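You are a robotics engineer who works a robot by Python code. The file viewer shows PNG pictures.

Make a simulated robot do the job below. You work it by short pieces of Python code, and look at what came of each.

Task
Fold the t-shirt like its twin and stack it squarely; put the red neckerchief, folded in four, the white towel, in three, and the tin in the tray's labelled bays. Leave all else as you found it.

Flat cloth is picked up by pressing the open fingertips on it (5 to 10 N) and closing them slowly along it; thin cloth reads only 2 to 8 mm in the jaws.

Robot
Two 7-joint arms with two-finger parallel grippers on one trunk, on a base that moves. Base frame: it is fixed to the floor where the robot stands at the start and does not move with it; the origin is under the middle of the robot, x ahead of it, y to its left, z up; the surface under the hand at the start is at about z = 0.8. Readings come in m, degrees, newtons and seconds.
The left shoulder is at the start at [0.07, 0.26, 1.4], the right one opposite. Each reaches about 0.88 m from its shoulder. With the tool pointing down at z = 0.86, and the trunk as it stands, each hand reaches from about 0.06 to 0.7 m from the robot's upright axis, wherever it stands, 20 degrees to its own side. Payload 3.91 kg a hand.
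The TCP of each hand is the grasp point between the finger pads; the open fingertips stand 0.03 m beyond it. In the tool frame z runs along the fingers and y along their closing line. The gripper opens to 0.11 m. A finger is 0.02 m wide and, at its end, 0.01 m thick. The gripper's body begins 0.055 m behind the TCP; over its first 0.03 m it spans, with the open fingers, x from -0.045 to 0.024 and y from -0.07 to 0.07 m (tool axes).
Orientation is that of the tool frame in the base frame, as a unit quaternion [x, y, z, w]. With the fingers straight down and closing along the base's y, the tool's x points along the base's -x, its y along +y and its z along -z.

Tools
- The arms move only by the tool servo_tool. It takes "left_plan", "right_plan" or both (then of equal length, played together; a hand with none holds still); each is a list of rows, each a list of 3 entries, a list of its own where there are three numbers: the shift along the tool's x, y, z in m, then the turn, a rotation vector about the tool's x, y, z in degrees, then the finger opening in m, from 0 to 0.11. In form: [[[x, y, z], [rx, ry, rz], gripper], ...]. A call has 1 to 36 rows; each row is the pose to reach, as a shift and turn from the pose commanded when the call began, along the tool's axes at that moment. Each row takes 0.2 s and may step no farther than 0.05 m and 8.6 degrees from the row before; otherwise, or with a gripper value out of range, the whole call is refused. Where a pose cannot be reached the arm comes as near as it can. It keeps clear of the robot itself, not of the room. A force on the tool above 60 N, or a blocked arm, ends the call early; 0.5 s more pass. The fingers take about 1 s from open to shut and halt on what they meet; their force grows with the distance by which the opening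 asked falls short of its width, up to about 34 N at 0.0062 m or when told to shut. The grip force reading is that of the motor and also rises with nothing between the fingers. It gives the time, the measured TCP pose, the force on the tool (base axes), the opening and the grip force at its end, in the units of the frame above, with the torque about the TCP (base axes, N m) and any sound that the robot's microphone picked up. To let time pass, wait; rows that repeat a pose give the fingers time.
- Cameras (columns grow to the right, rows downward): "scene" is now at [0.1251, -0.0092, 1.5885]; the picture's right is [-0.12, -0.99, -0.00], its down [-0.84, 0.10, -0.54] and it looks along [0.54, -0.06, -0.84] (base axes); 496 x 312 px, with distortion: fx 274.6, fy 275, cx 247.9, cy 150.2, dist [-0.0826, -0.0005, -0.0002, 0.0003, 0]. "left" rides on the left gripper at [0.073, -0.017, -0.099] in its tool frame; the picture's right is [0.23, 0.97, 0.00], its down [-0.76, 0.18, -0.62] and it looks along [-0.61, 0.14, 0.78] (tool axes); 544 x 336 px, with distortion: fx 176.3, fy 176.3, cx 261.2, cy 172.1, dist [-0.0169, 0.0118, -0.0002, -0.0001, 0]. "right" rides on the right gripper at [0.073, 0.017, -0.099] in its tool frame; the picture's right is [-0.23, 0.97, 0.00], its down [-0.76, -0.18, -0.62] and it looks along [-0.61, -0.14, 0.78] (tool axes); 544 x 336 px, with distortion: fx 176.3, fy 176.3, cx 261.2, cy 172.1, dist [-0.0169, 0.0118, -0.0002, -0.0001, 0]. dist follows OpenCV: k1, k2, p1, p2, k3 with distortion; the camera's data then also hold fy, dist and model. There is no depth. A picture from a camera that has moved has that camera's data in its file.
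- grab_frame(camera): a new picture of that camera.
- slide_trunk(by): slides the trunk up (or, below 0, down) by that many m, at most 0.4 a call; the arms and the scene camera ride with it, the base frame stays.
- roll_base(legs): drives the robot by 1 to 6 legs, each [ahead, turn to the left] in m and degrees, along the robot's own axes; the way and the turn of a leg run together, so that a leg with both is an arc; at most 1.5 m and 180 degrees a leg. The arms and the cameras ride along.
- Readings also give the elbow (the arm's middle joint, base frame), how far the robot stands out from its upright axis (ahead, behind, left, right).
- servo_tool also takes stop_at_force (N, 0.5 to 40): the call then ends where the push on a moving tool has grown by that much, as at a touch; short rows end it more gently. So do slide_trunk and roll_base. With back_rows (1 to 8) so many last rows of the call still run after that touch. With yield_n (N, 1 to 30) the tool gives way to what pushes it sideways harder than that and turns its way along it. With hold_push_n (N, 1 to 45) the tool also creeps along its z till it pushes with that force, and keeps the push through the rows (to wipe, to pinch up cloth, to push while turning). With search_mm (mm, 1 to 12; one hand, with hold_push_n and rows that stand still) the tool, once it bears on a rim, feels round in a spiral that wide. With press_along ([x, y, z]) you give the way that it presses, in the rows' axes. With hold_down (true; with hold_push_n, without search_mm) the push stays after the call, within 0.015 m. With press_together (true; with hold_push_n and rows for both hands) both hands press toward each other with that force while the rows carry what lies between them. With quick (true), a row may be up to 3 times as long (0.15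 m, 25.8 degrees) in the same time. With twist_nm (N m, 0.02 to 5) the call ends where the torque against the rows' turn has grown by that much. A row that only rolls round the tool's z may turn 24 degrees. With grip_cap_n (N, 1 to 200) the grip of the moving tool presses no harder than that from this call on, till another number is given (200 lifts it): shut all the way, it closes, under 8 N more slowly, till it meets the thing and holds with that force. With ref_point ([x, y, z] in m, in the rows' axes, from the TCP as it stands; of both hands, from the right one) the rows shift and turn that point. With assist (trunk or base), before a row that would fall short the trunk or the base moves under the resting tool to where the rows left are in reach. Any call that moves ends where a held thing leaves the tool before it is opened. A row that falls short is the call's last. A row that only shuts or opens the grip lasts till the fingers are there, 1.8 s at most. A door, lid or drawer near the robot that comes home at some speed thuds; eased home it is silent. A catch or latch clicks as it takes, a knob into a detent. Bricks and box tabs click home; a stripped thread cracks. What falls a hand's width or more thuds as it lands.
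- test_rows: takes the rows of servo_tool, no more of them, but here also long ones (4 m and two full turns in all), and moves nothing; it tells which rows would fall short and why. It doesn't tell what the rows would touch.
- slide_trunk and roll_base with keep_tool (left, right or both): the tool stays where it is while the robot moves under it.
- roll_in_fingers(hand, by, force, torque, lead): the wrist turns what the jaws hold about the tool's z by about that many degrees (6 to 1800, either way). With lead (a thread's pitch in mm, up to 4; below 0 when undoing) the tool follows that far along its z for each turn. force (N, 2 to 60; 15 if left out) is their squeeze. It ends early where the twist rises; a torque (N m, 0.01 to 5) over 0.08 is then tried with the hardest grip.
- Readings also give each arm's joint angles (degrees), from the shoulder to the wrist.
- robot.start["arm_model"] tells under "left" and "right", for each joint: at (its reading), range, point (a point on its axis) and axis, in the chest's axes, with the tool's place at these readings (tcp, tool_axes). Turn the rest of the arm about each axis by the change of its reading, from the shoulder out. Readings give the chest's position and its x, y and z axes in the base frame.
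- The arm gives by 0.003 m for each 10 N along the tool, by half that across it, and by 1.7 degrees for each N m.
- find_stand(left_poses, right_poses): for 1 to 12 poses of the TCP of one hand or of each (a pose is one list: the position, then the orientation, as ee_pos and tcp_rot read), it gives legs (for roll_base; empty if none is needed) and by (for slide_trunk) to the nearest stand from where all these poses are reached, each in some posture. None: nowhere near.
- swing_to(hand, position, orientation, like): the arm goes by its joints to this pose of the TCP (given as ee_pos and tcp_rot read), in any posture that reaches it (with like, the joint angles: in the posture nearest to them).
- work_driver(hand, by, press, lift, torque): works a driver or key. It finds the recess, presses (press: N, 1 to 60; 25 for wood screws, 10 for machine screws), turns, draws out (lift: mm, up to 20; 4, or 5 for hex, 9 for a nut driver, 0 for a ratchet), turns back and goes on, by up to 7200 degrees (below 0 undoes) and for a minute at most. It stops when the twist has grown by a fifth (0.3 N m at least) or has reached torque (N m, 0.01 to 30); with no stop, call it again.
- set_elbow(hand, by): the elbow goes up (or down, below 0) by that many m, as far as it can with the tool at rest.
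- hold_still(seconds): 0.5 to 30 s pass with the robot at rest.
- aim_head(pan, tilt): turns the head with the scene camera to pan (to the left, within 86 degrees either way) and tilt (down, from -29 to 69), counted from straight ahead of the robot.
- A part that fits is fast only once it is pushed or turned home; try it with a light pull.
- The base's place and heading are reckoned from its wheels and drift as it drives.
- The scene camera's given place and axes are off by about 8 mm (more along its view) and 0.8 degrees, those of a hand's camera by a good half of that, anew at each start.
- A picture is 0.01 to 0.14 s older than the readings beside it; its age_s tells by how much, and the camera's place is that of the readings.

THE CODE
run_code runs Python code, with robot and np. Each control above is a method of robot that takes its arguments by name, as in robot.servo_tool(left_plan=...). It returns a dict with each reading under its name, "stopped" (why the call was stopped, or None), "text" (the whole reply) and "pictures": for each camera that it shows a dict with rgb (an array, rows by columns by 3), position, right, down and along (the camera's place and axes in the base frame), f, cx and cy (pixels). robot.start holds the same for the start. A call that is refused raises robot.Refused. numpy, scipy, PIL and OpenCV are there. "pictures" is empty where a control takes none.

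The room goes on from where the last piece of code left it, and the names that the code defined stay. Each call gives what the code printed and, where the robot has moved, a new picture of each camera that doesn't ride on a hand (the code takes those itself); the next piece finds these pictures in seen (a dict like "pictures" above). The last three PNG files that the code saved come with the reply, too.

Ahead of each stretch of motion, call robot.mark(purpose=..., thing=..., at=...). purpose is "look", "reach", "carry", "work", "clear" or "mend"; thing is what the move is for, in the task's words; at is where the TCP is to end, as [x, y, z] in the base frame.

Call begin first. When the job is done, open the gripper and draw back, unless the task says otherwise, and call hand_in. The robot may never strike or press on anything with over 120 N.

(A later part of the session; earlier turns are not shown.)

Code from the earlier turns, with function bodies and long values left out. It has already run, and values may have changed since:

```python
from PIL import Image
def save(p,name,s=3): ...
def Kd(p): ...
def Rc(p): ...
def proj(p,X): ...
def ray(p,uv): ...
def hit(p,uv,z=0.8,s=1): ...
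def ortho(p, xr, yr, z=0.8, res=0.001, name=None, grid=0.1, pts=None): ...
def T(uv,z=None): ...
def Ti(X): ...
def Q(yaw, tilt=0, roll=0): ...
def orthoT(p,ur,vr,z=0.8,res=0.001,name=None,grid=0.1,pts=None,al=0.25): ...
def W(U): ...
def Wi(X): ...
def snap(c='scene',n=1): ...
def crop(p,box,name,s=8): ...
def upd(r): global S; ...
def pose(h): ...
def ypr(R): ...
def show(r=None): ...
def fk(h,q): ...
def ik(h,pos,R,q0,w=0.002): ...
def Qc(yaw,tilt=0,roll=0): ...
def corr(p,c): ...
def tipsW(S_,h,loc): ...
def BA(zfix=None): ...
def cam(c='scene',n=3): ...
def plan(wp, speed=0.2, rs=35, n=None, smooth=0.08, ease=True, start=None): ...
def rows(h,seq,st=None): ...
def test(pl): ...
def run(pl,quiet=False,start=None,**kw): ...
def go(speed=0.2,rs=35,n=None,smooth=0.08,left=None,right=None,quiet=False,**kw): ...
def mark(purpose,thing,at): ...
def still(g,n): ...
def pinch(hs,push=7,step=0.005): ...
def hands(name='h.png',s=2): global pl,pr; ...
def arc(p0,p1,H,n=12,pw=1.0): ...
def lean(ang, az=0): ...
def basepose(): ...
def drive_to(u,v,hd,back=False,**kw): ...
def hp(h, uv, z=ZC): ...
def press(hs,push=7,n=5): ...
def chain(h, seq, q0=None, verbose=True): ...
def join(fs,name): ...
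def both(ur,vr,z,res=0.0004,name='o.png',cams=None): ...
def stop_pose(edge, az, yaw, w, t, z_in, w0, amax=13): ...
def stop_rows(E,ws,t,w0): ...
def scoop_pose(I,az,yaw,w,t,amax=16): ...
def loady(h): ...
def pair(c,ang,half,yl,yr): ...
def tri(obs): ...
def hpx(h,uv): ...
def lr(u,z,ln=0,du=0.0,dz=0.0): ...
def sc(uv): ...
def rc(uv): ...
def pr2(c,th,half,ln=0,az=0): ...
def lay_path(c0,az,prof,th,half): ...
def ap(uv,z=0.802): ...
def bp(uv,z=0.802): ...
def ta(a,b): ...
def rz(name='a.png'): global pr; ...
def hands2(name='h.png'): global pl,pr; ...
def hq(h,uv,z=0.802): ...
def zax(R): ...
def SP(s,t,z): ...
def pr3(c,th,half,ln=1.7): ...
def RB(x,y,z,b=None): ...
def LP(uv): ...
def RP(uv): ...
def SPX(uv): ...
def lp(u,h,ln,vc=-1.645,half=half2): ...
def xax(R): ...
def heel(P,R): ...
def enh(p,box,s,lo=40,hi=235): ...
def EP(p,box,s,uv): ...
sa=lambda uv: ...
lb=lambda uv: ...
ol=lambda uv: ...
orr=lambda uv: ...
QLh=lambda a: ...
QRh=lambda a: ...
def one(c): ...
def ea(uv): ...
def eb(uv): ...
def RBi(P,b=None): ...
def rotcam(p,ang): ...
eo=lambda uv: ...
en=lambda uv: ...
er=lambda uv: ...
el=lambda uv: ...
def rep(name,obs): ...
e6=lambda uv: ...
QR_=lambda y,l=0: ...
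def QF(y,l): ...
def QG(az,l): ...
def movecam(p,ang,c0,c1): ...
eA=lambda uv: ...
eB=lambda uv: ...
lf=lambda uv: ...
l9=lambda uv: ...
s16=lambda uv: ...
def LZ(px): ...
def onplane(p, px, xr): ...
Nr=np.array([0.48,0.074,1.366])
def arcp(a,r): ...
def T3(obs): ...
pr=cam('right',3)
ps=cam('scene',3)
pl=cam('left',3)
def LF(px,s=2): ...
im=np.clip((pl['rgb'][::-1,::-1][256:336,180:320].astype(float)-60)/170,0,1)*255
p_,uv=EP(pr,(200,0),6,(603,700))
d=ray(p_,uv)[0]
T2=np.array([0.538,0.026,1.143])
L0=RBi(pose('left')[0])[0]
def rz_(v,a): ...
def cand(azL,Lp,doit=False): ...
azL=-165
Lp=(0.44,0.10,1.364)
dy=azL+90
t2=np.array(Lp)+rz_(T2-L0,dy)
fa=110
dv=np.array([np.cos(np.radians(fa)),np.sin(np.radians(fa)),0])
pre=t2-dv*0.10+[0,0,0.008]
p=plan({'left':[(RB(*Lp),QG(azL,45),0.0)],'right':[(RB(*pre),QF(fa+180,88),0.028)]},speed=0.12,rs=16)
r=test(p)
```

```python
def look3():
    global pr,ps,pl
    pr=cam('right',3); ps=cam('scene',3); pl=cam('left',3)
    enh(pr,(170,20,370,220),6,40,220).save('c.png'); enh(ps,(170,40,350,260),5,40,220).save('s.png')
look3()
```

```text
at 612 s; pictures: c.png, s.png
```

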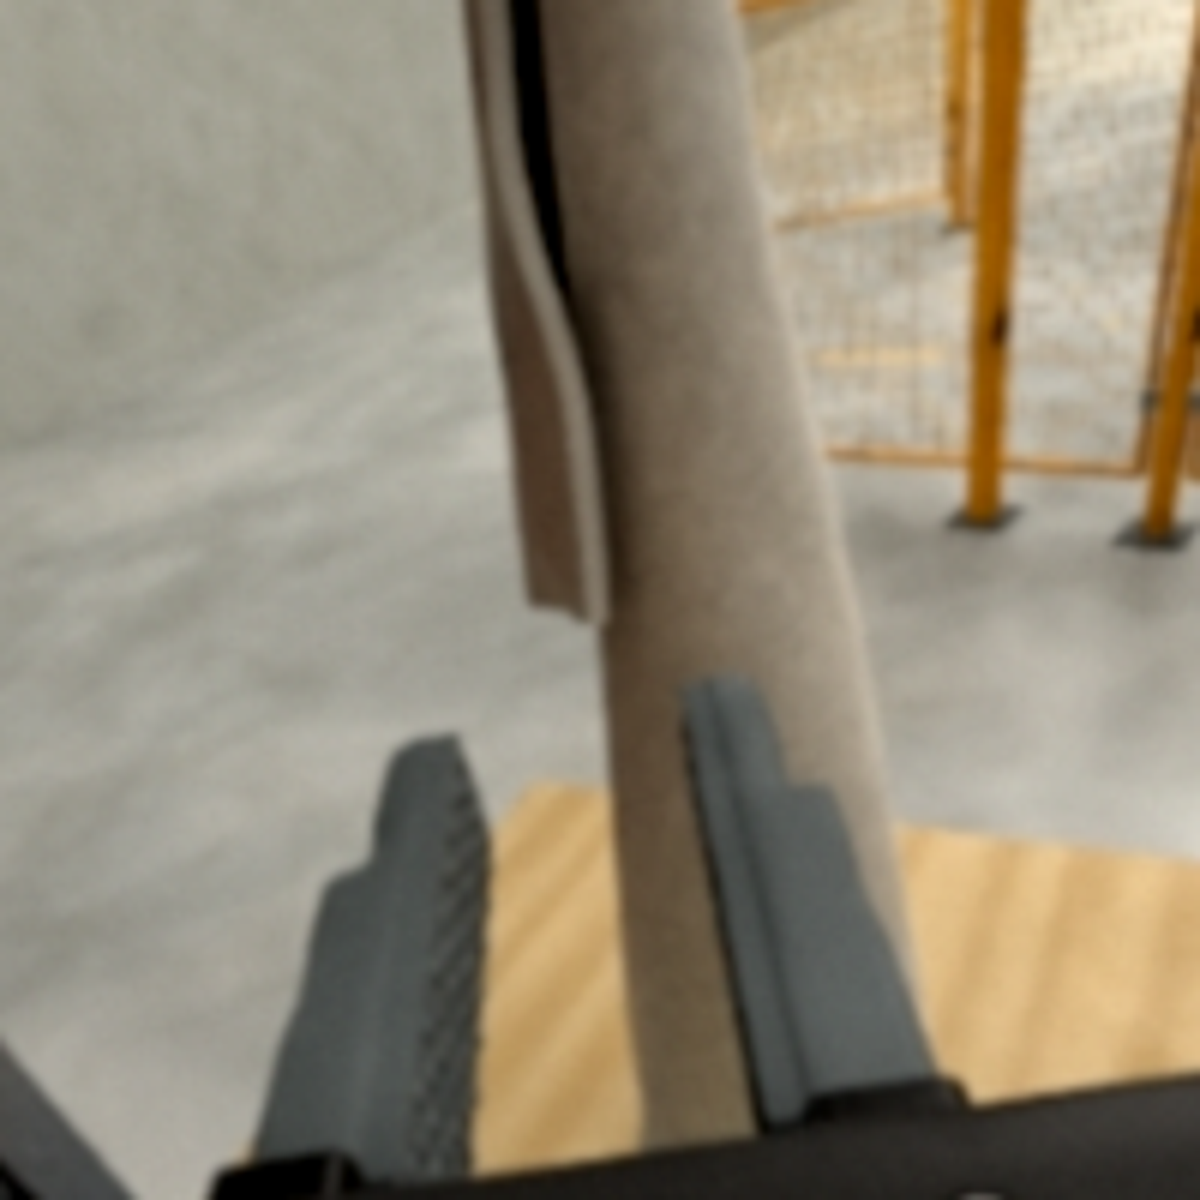

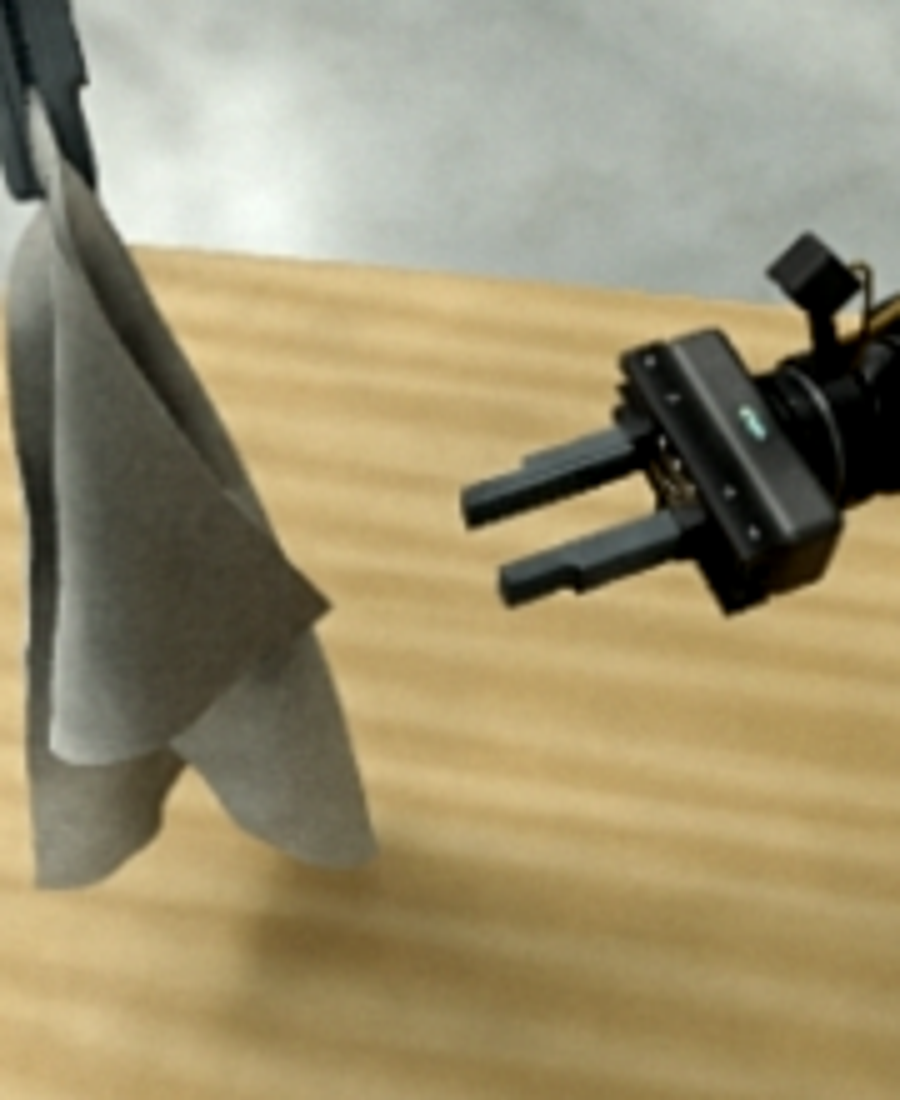

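```python
def intool(h,Pt):
    p0,R0=pose(h); return R0.inv().apply(W(Pt)-W(p0)).round(4)
def T4(nm,a,b):
    X,e=tri([EP(pr,(170,20),6,a),EP(ps,(170,40),5,b)]); print(nm,RBi(X)[0],e,'tool',intool('right',X)); return RBi(X)[0]
t2=T4('T2',(597,622),(332,606))
T4('hem up1',(572,350),(228,492))
T4('hem up2',(503,150),(160,405))
T4('low fold',(528,600),(70,762))
T4('body',(800,380),(240,490))
T4('body2',(855,620),(300,600))
T4('body3',(700,700),(313,632))
pR_,RR_=pose('right')
for s in (1,-1):
    X=W(pR_)+RR_.apply([0,s*0.019,0.03]); print((proj(ps,X)[0]-[170,40]+.5)*5,(proj(pr,X)[0]-[170,20]+.5)*6)
for z in (0.03,0.06,0.1,0.13,0.16):
    X=W(pR_)+RR_.apply([-0.008,0,z]); print(z,(proj(pr,X)[0]-[170,20]+.5)*6)
```

```text
T2 [0.402 0.025 1.14 ] [0.0017, 0.0017] tool [-0.0065  0.0033  0.0959]
hem up1 [0.408 0.056 1.19 ] [0.0126, 0.0126] tool [0.044  0.0197 0.1204]
hem up2 [0.405 0.072 1.228] [0.0239, 0.0239] tool [0.0831 0.0225 0.1349]
low fold [0.345 0.129 1.101] [0.0061, 0.0061] tool [-0.0411 -0.0151  0.2139]
body [0.437 0.06  1.169] [0.0003, 0.0003] tool [0.0231 0.0489 0.1156]
body2 [0.434 0.046 1.117] [0.0164, 0.0164] tool [-0.0292  0.0406  0.1052]
body3 [0.411 0.037 1.111] [0.0068, 0.0068] tool [-0.0352  0.016   0.1053]
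[467.7699 512.1041] [708.1917 759.2548]
[503.6592 586.7345] [441.664  811.6714]
0.03 [584.3301 832.2904]
0.06 [579.9324 730.3881]
0.1 [575.611  630.5252]
0.13 [573.1378 573.4761]
0.16 [571.1212 527.0065]
at 612 s; pictures: none, as the robot has not moved
```

```python
pR_,RR_=pose('right'); RR_=QF(290,88)
def tool_off(p0,R0,v): return Wi(W(p0)+R0.apply(v))
A1=tool_off(pR_,RR_,[0.001,-0.0005,0.067])
mark('reach','white towel',A1)
go(right=[(A1,RR_,0.022)],speed=0.08)
look3()
```

```text
t 614.0 stopped None base [ 0.3399 -0.2656  1.4242] 10.0
  left [ 0.7563 -0.0909  1.3645] ypr [-155.3   44.9   -0.1] F [ 0.7 -0.  -0.2] w 0.0027 ff 34.1 elb [0.673 0.094 1.625] q [124.8, 9.6, -124.5, 86.2, -68.0, 80.8, -4.1]
  right [ 0.7415 -0.1975  1.149 ] ypr [-59.1 -88.1   0.8] F [ 0.3  0.4 -0.2] w 0.0231 ff 0.1 elb [ 0.791 -0.632  1.302] q [70.7, 32.2, -112.4, 100.2, 7.7, 40.0, -120.6]
   ["right joints allow a turn about the tool's z of: [320.0, -60.0]"]
at 615 s; pictures: scene, c.png, s.png
```

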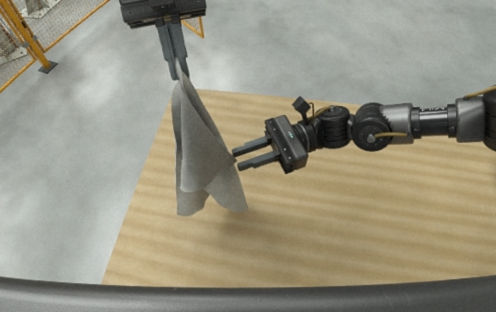

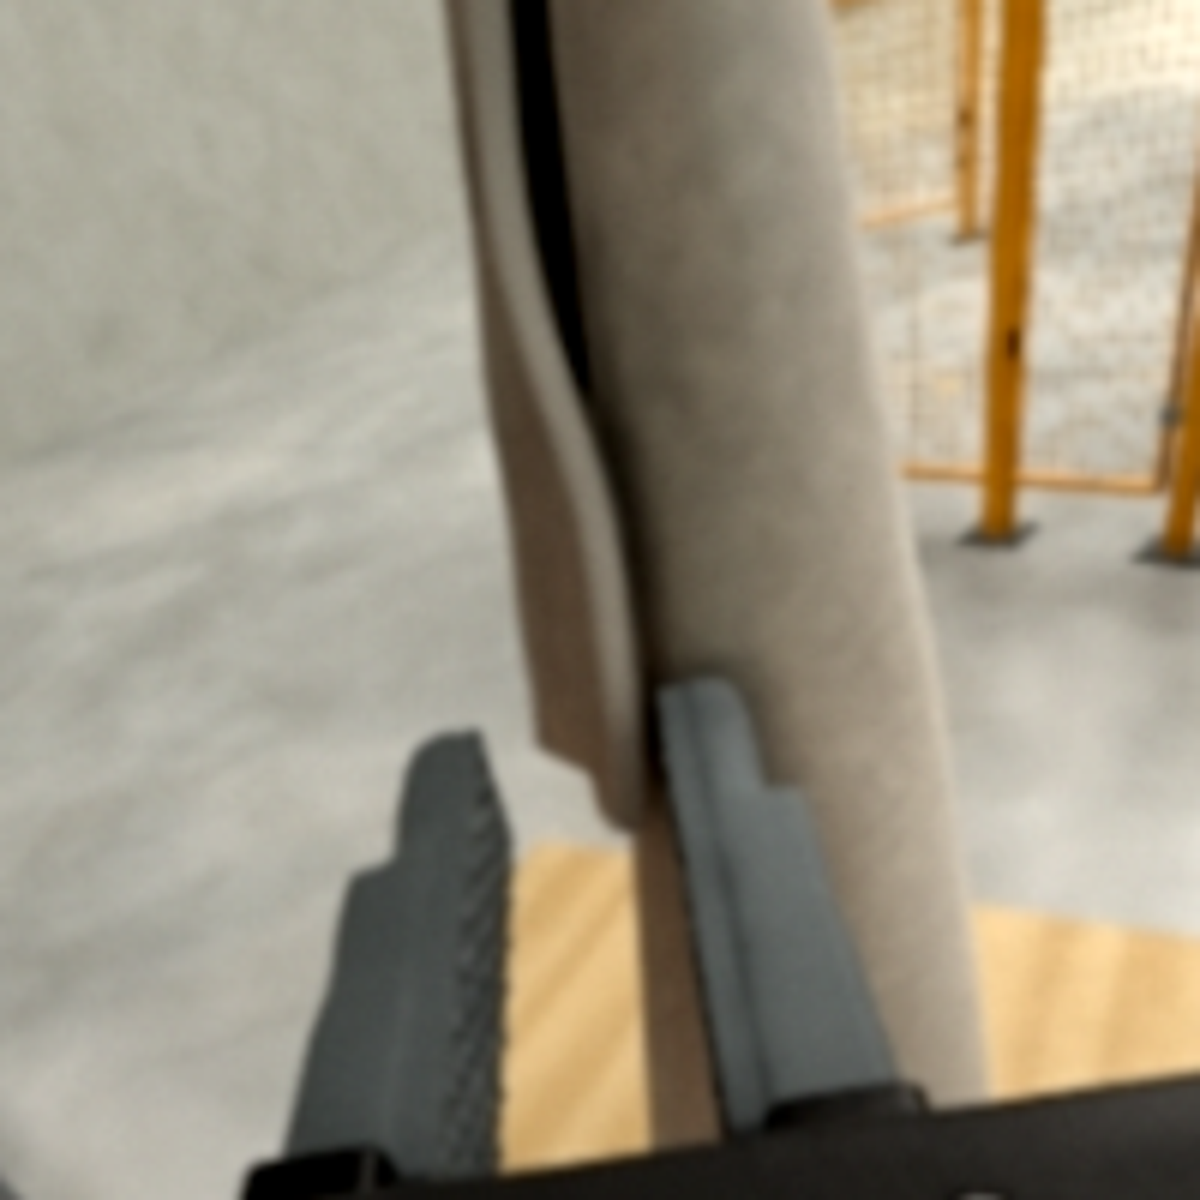

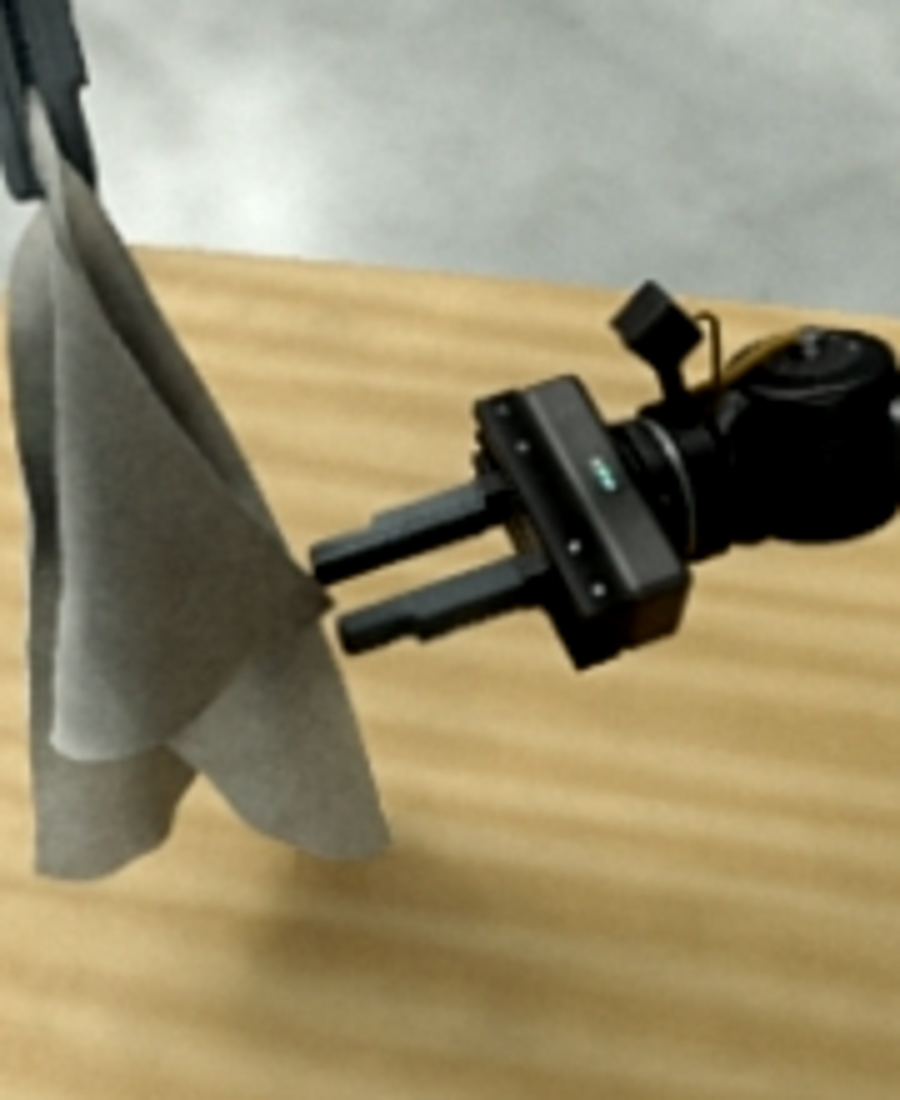

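```python
A2=tool_off(A1,RR_,[0.0,-0.003,0.030])
mark('reach','white towel',A2)
go(right=[(A2,RR_,0.022)],speed=0.06)
look3()
```

```text
t 616.5 stopped None base [ 0.3398 -0.2656  1.4242] 10.0
  left [ 0.7562 -0.0909  1.3646] ypr [-155.3   44.9   -0.1] F [ 0.8  0.1 -0.3] w 0.0027 ff 34.3 elb [0.673 0.094 1.625] q [124.8, 9.6, -124.5, 86.2, -68.0, 80.8, -4.1]
  right [ 0.7248 -0.1739  1.1477] ypr [-61.4 -88.1  -1.4] F [ 0.2  0.5 -0.3] w 0.0199 ff 0.1 elb [ 0.793 -0.615  1.294] q [69.7, 29.4, -111.9, 101.2, 7.6, 36.1, -121.0]
   ["right joints allow a turn about the tool's z of: [310.0, -60.0]"]
at 620 s; pictures: scene, c.png, s.png
```

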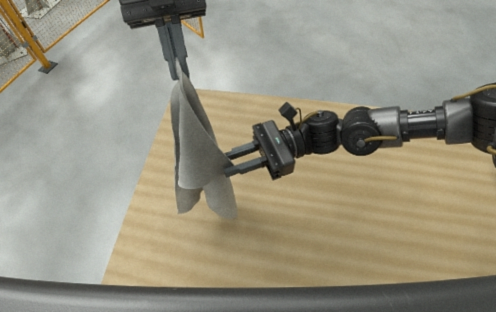

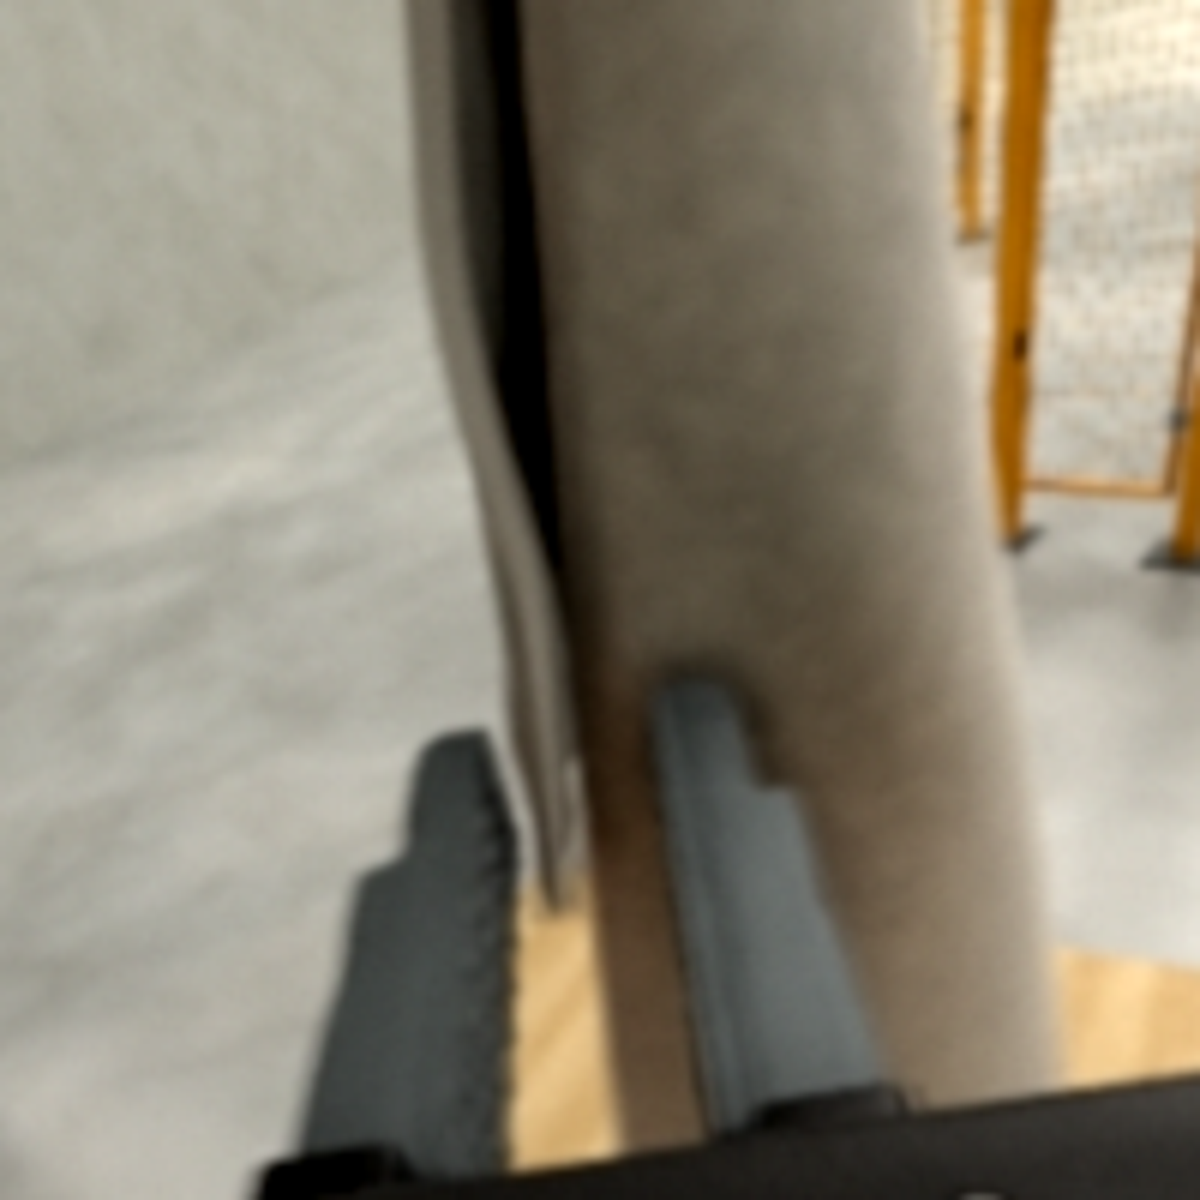

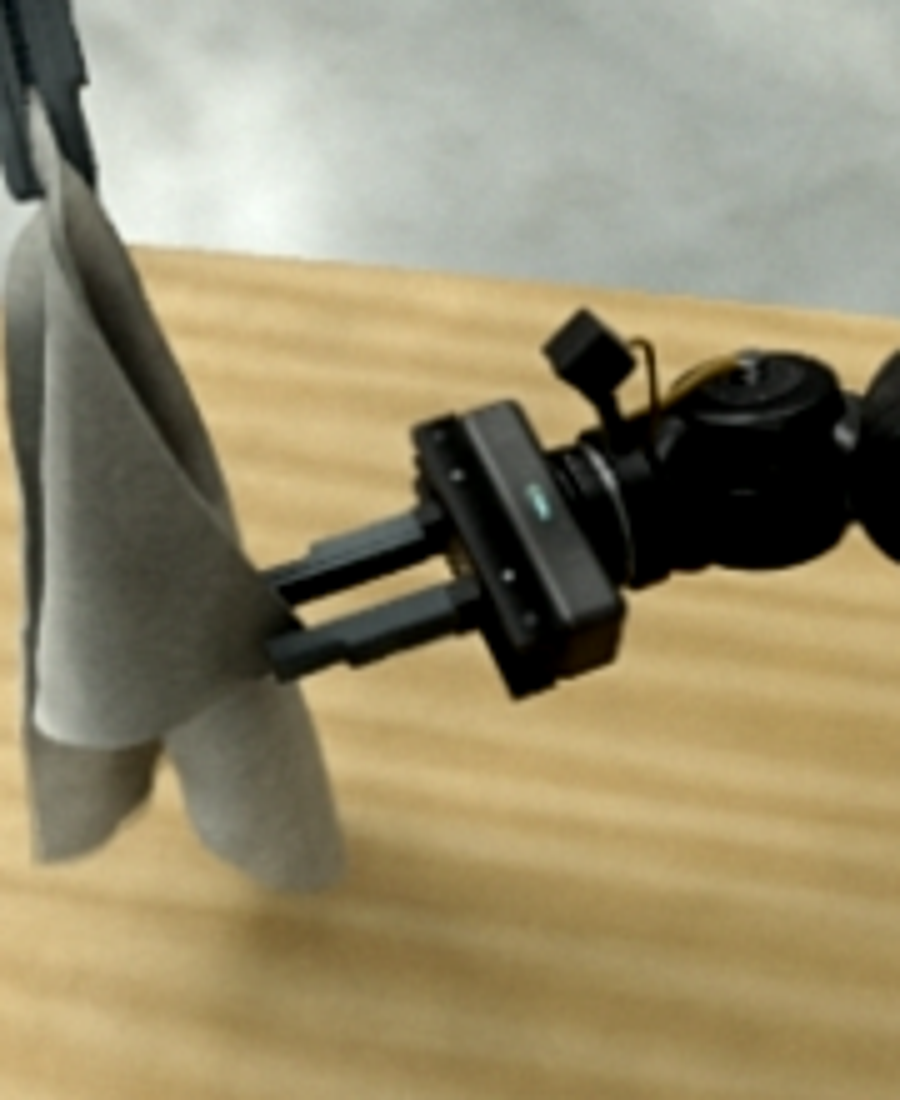

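```python
look3()
enh(ps,(205,140,255,185),20,30,200).save('s.png')
T4('T2',(555,912),(305,627))
for x in (-0.012,-0.008,-0.004):
  for z in (0.0,0.01,0.02):
    p0,R0=pose('right'); X=W(p0)+R0.apply([x,-0.003,z]); print(x,z,((proj(pr,X)[0]-[170,20]+.5)*6).round(),((proj(ps,X)[0]-[205,140]+.5)*20).round())
```

```text
T2 [0.388 0.033 1.141] [0.0018, 0.0018] tool [-0.0058 -0.0031  0.0118]
-0.012 0.0 [578. 998.] [652. 513.]
-0.012 0.01 [576. 947.] [558. 545.]
-0.012 0.02 [575. 900.] [463. 578.]
-0.008 0.0 [571. 975.] [649. 493.]
-0.008 0.01 [570. 924.] [554. 526.]
-0.008 0.02 [569. 878.] [459. 559.]
-0.004 0.0 [564. 951.] [646. 474.]
-0.004 0.01 [563. 900.] [550. 507.]
-0.004 0.02 [563. 855.] [455. 540.]
at 623 s; pictures: c.png, s.png
```

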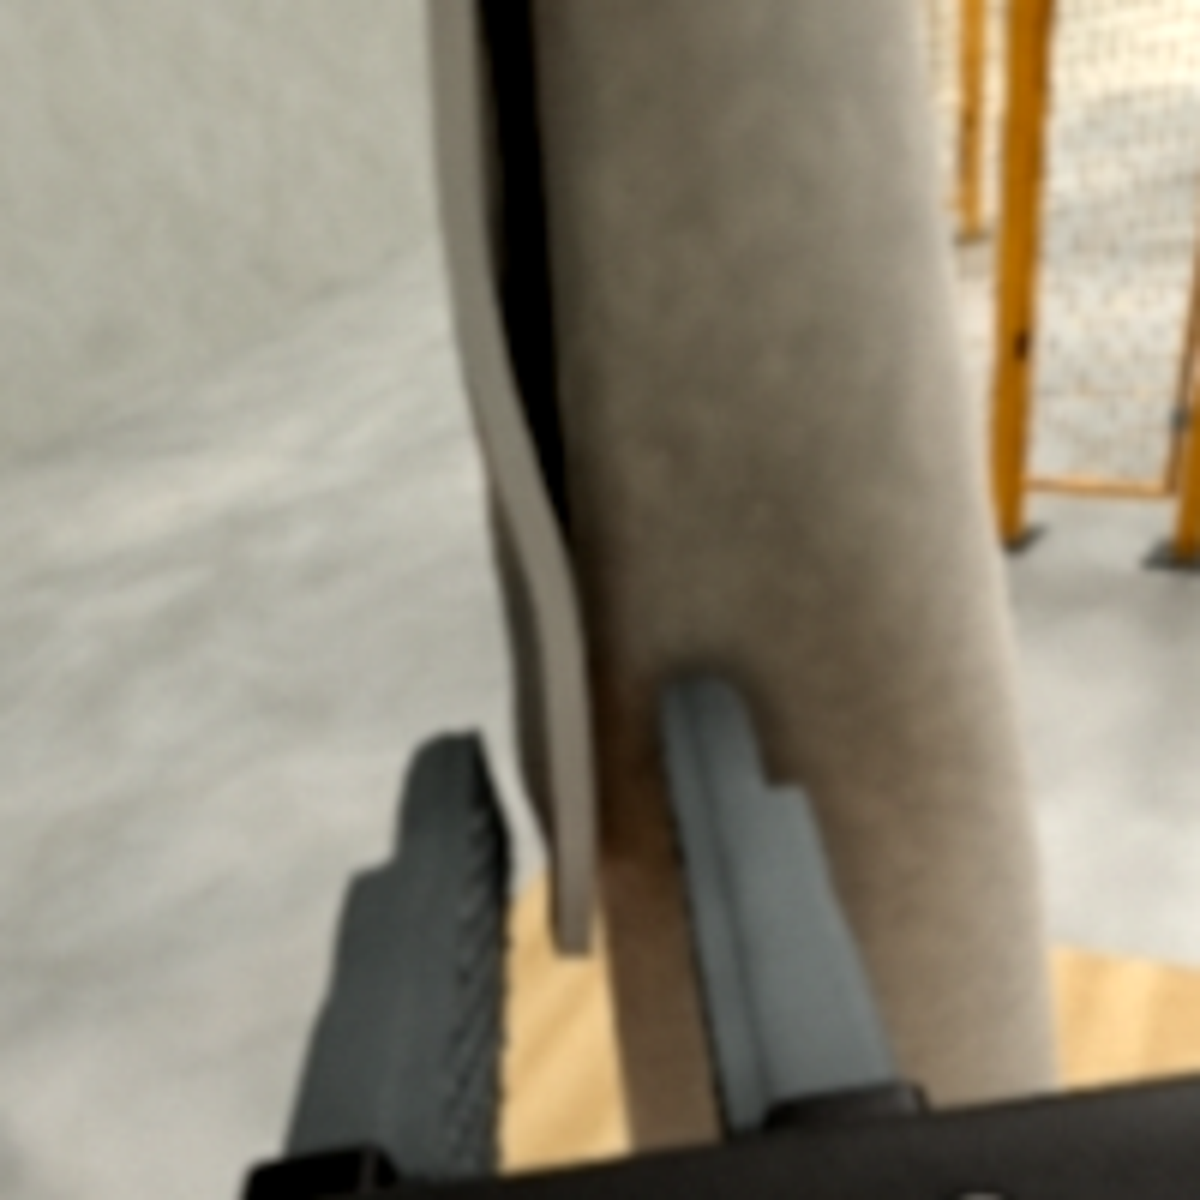

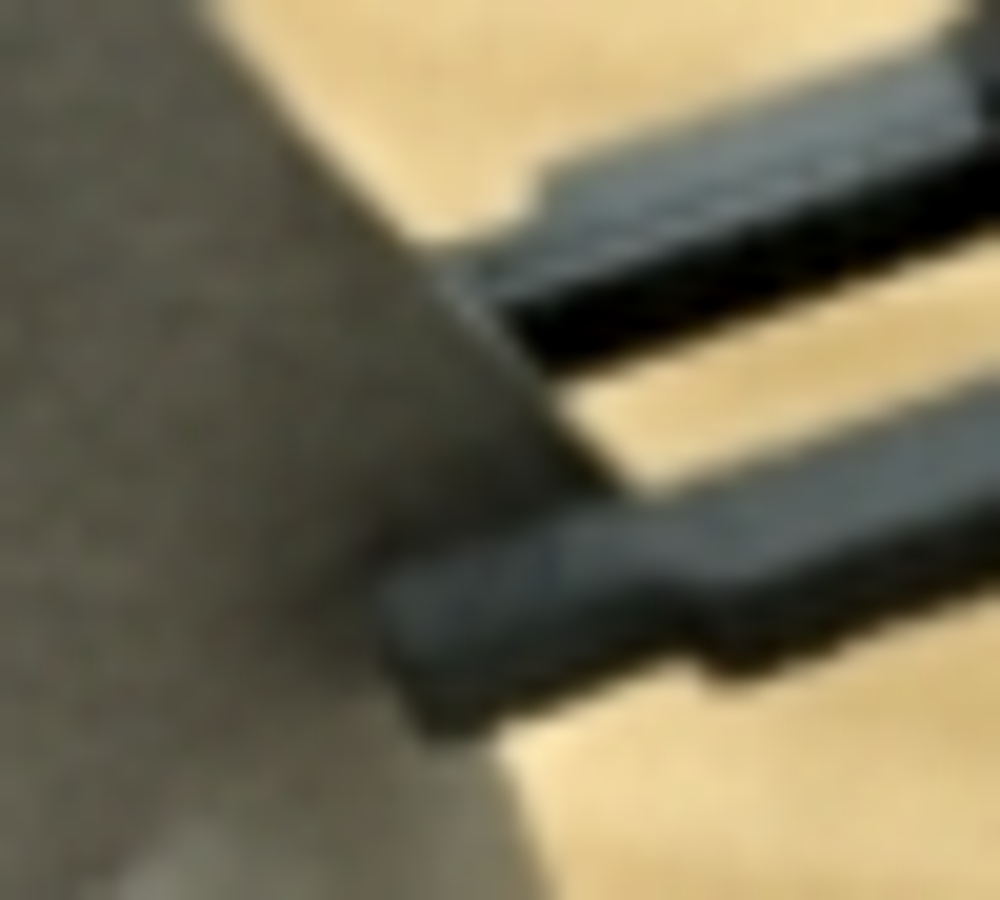

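```python
mark('reach','white towel',A2)
run({'right':[(A2,RR_,g) for g in (0.012,0.0,0.0,0.0)]})
wp={'left':[(RB(0.45,0.105,1.364),QG(-135,39),0.0),(RB(0.46,0.11,1.364),QG(-108,33),0.0),(RB(0.46,0.112,1.364),QG(-90,29),0.0)],
    'right':[(RB(0.42,-0.04,1.20),QF(284,68),0.0),(RB(0.45,-0.095,1.285),QF(276,45),0.0),(RB(0.46,-0.112,1.364),QF(270,25),0.0)]}
p=plan(wp,speed=0.12,rs=22)
r=test(p)
look3()
```

```text
t 623.6 stopped None base [ 0.3398 -0.2655  1.4242] 10.0
  left [ 0.7563 -0.0907  1.3645] ypr [-155.3   44.9   -0.1] F [ 0.8  0.1 -0.3] w 0.0027 ff 33.7 elb [0.673 0.094 1.625] q [124.8, 9.6, -124.5, 86.2, -68.0, 80.8, -4.1]
  right [ 0.7239 -0.1734  1.148 ] ypr [-50.9 -88.    9.1] F [ 0.3  0.5 -0.3] w 0.0029 ff 34.7 elb [ 0.793 -0.615  1.294] q [69.7, 29.4, -111.9, 101.5, 7.5, 35.7, -121.3]
   ["right joints allow a turn about the tool's z of: [310.0, -60.0]"]
test 21 every row is in reach
at 628 s; pictures: scene, c.png, s.png
```

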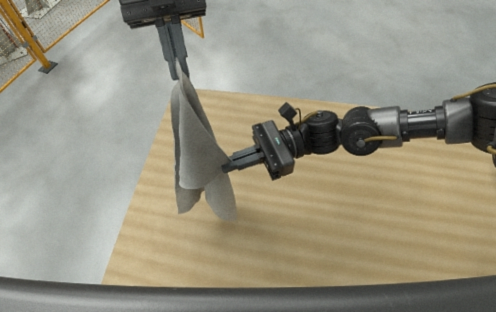

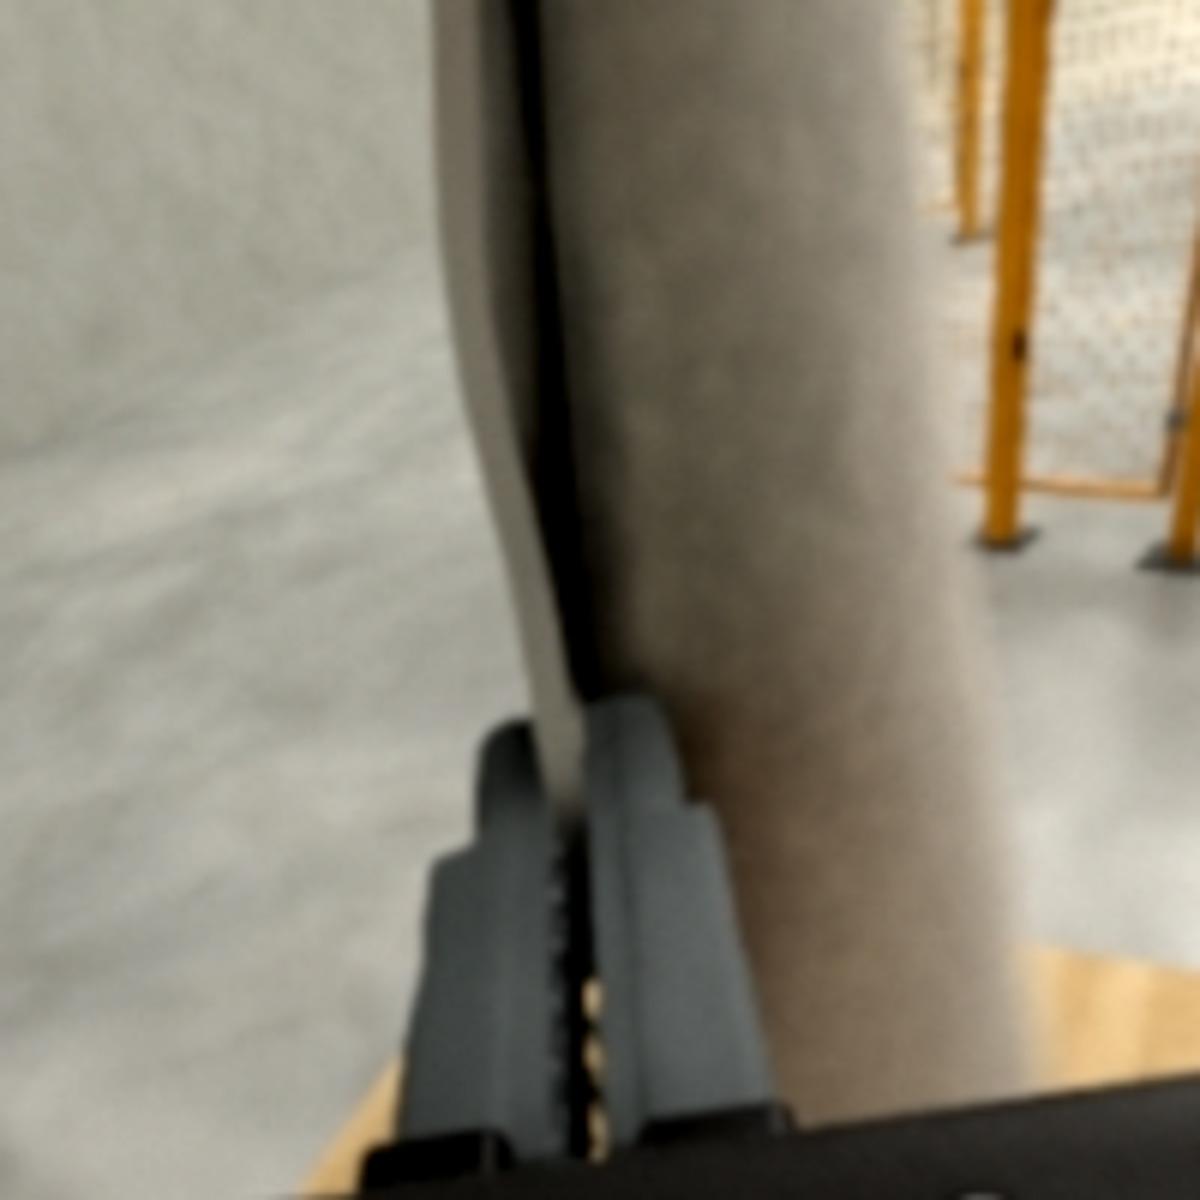

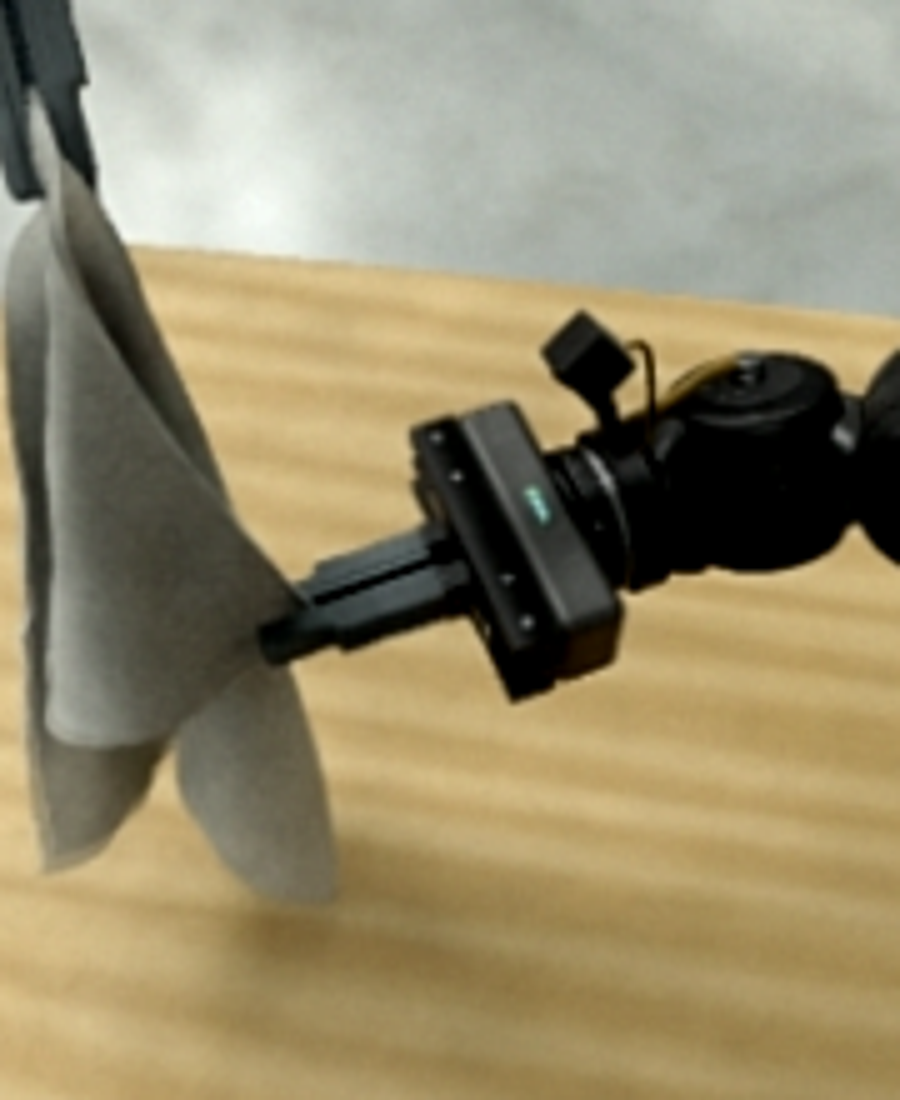

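```python
mark('work','white towel',RB(0.46,0,1.364))
run(p)
ps=cam('scene',1); save(ps,'s.png',3)
```

```text
t 632.9 stopped None base [ 0.3397 -0.2655  1.4239] 10.0
  left [ 0.7732 -0.0747  1.3642] ypr [-79.7  29.   -0. ] F [ 0.3 -0.2  0. ] w 0.0027 ff 33.2 elb [0.618 0.253 1.553] q [113.5, 37.2, -87.4, 117.0, -64.8, 26.2, 93.3]
  right [ 0.8131 -0.2949  1.3649] ypr [-80.2 -24.6  -0.3] F [ 0.1  0.4 -0.6] w 0.0027 ff 33.9 elb [ 0.74  -0.635  1.638] q [131.3, 31.3, -114.3, 116.3, -44.6, 31.2, -83.1]
   ["left joints allow a turn about the tool's z of: [270.0, -80.0]", "right joints allow a turn about the tool's z of: [260.0, -90.0]"]
at 634 s; pictures: scene, s.png
```

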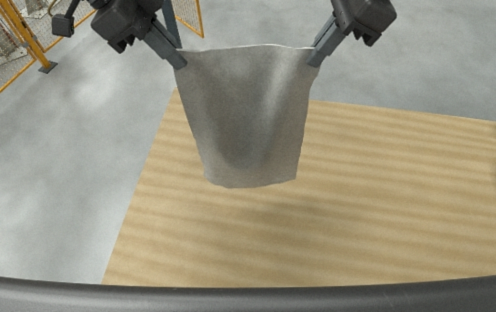

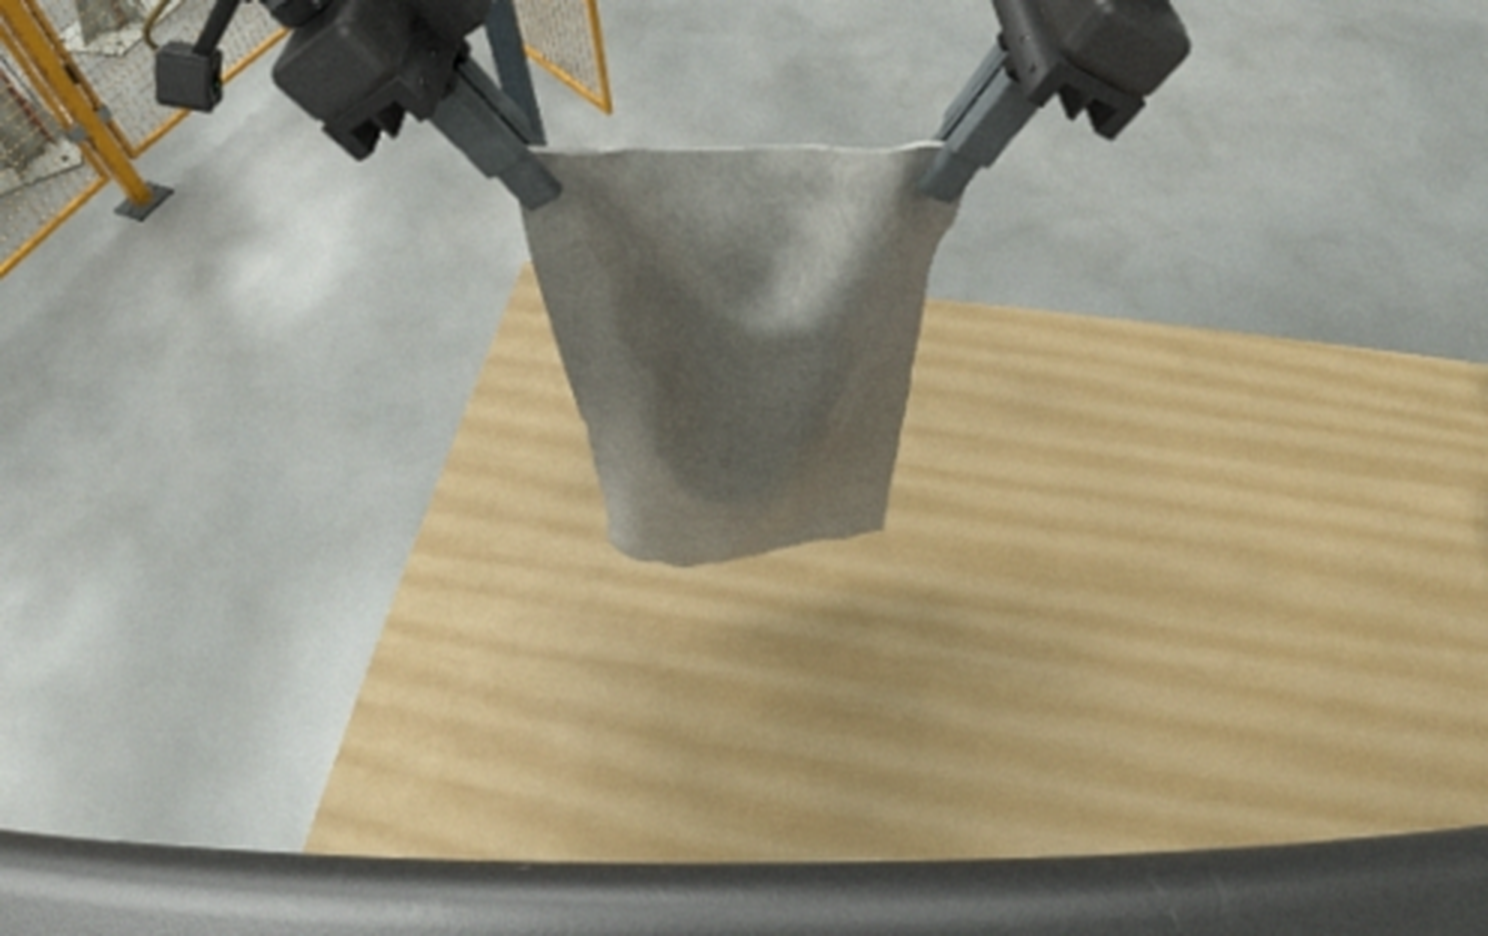

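```python
mark('work','white towel',RB(0.46,0,1.364))
p=plan({'left':[(RB(0.46,0.140,1.364),QG(-90,29),0.0)],'right':[(RB(0.46,-0.140,1.364),QF(270,25),0.0)]},n=10,ease=False)
r=run(p,stop_at_force=1.2)
print(RBi(pose('left')[0]),RBi(pose('right')[0]))
```

```text
t 636.5 stopped stopped in row 10 (left hand): the force on the tool changed by as much as was asked; the commanded pose now lies on the row's line, as far along as the tool got base [ 0.34   -0.2652  1.4235] 10.0
  left [ 0.7696 -0.0526  1.3637] ypr [-79.9  29.   -0.1] F [ 0.6 -1.4  0. ] w 0.0027 ff 33.9 elb [0.605 0.268 1.548] q [113.6, 40.3, -87.4, 117.5, -65.8, 27.7, 90.5]
  right [ 0.8166 -0.3181  1.3627] ypr [-80.  -25.2   0.1] F [-0.2  1.7 -0.6] w 0.0027 ff 33.9 elb [ 0.732 -0.657  1.634] q [132.5, 34.8, -116.3, 117.7, -44.4, 31.4, -85.8]
   ["left joints allow a turn about the tool's z of: [260.0, -80.0]", "right joints allow a turn about the tool's z of: [260.0, -90.0]", "stopped in row 10 (left hand): the force on the tool changed by as much as was asked; the commanded pose now lies on the row's line, as far along as the tool got"]
[[0.46  0.135 1.364]] [[ 0.46  -0.135  1.363]]
at 637 s; pictures: scene
```

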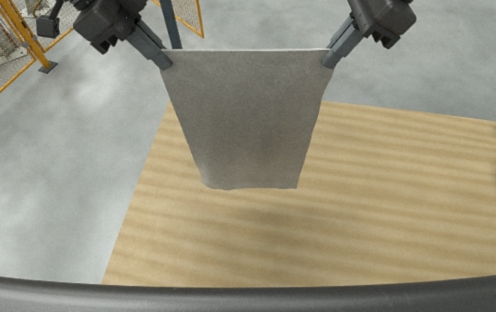

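```python
ps=cam('scene',3); save(ps,'s.png',3); pl=cam('left',2); pr=cam('right',2)
Image.fromarray(np.concatenate([pl['rgb'][:260],pr['rgb'][:260]],0)).resize((544*3,520*3),Image.LANCZOS).save('h.png')
```

```text
at 638 s; pictures: s.png, h.png
```

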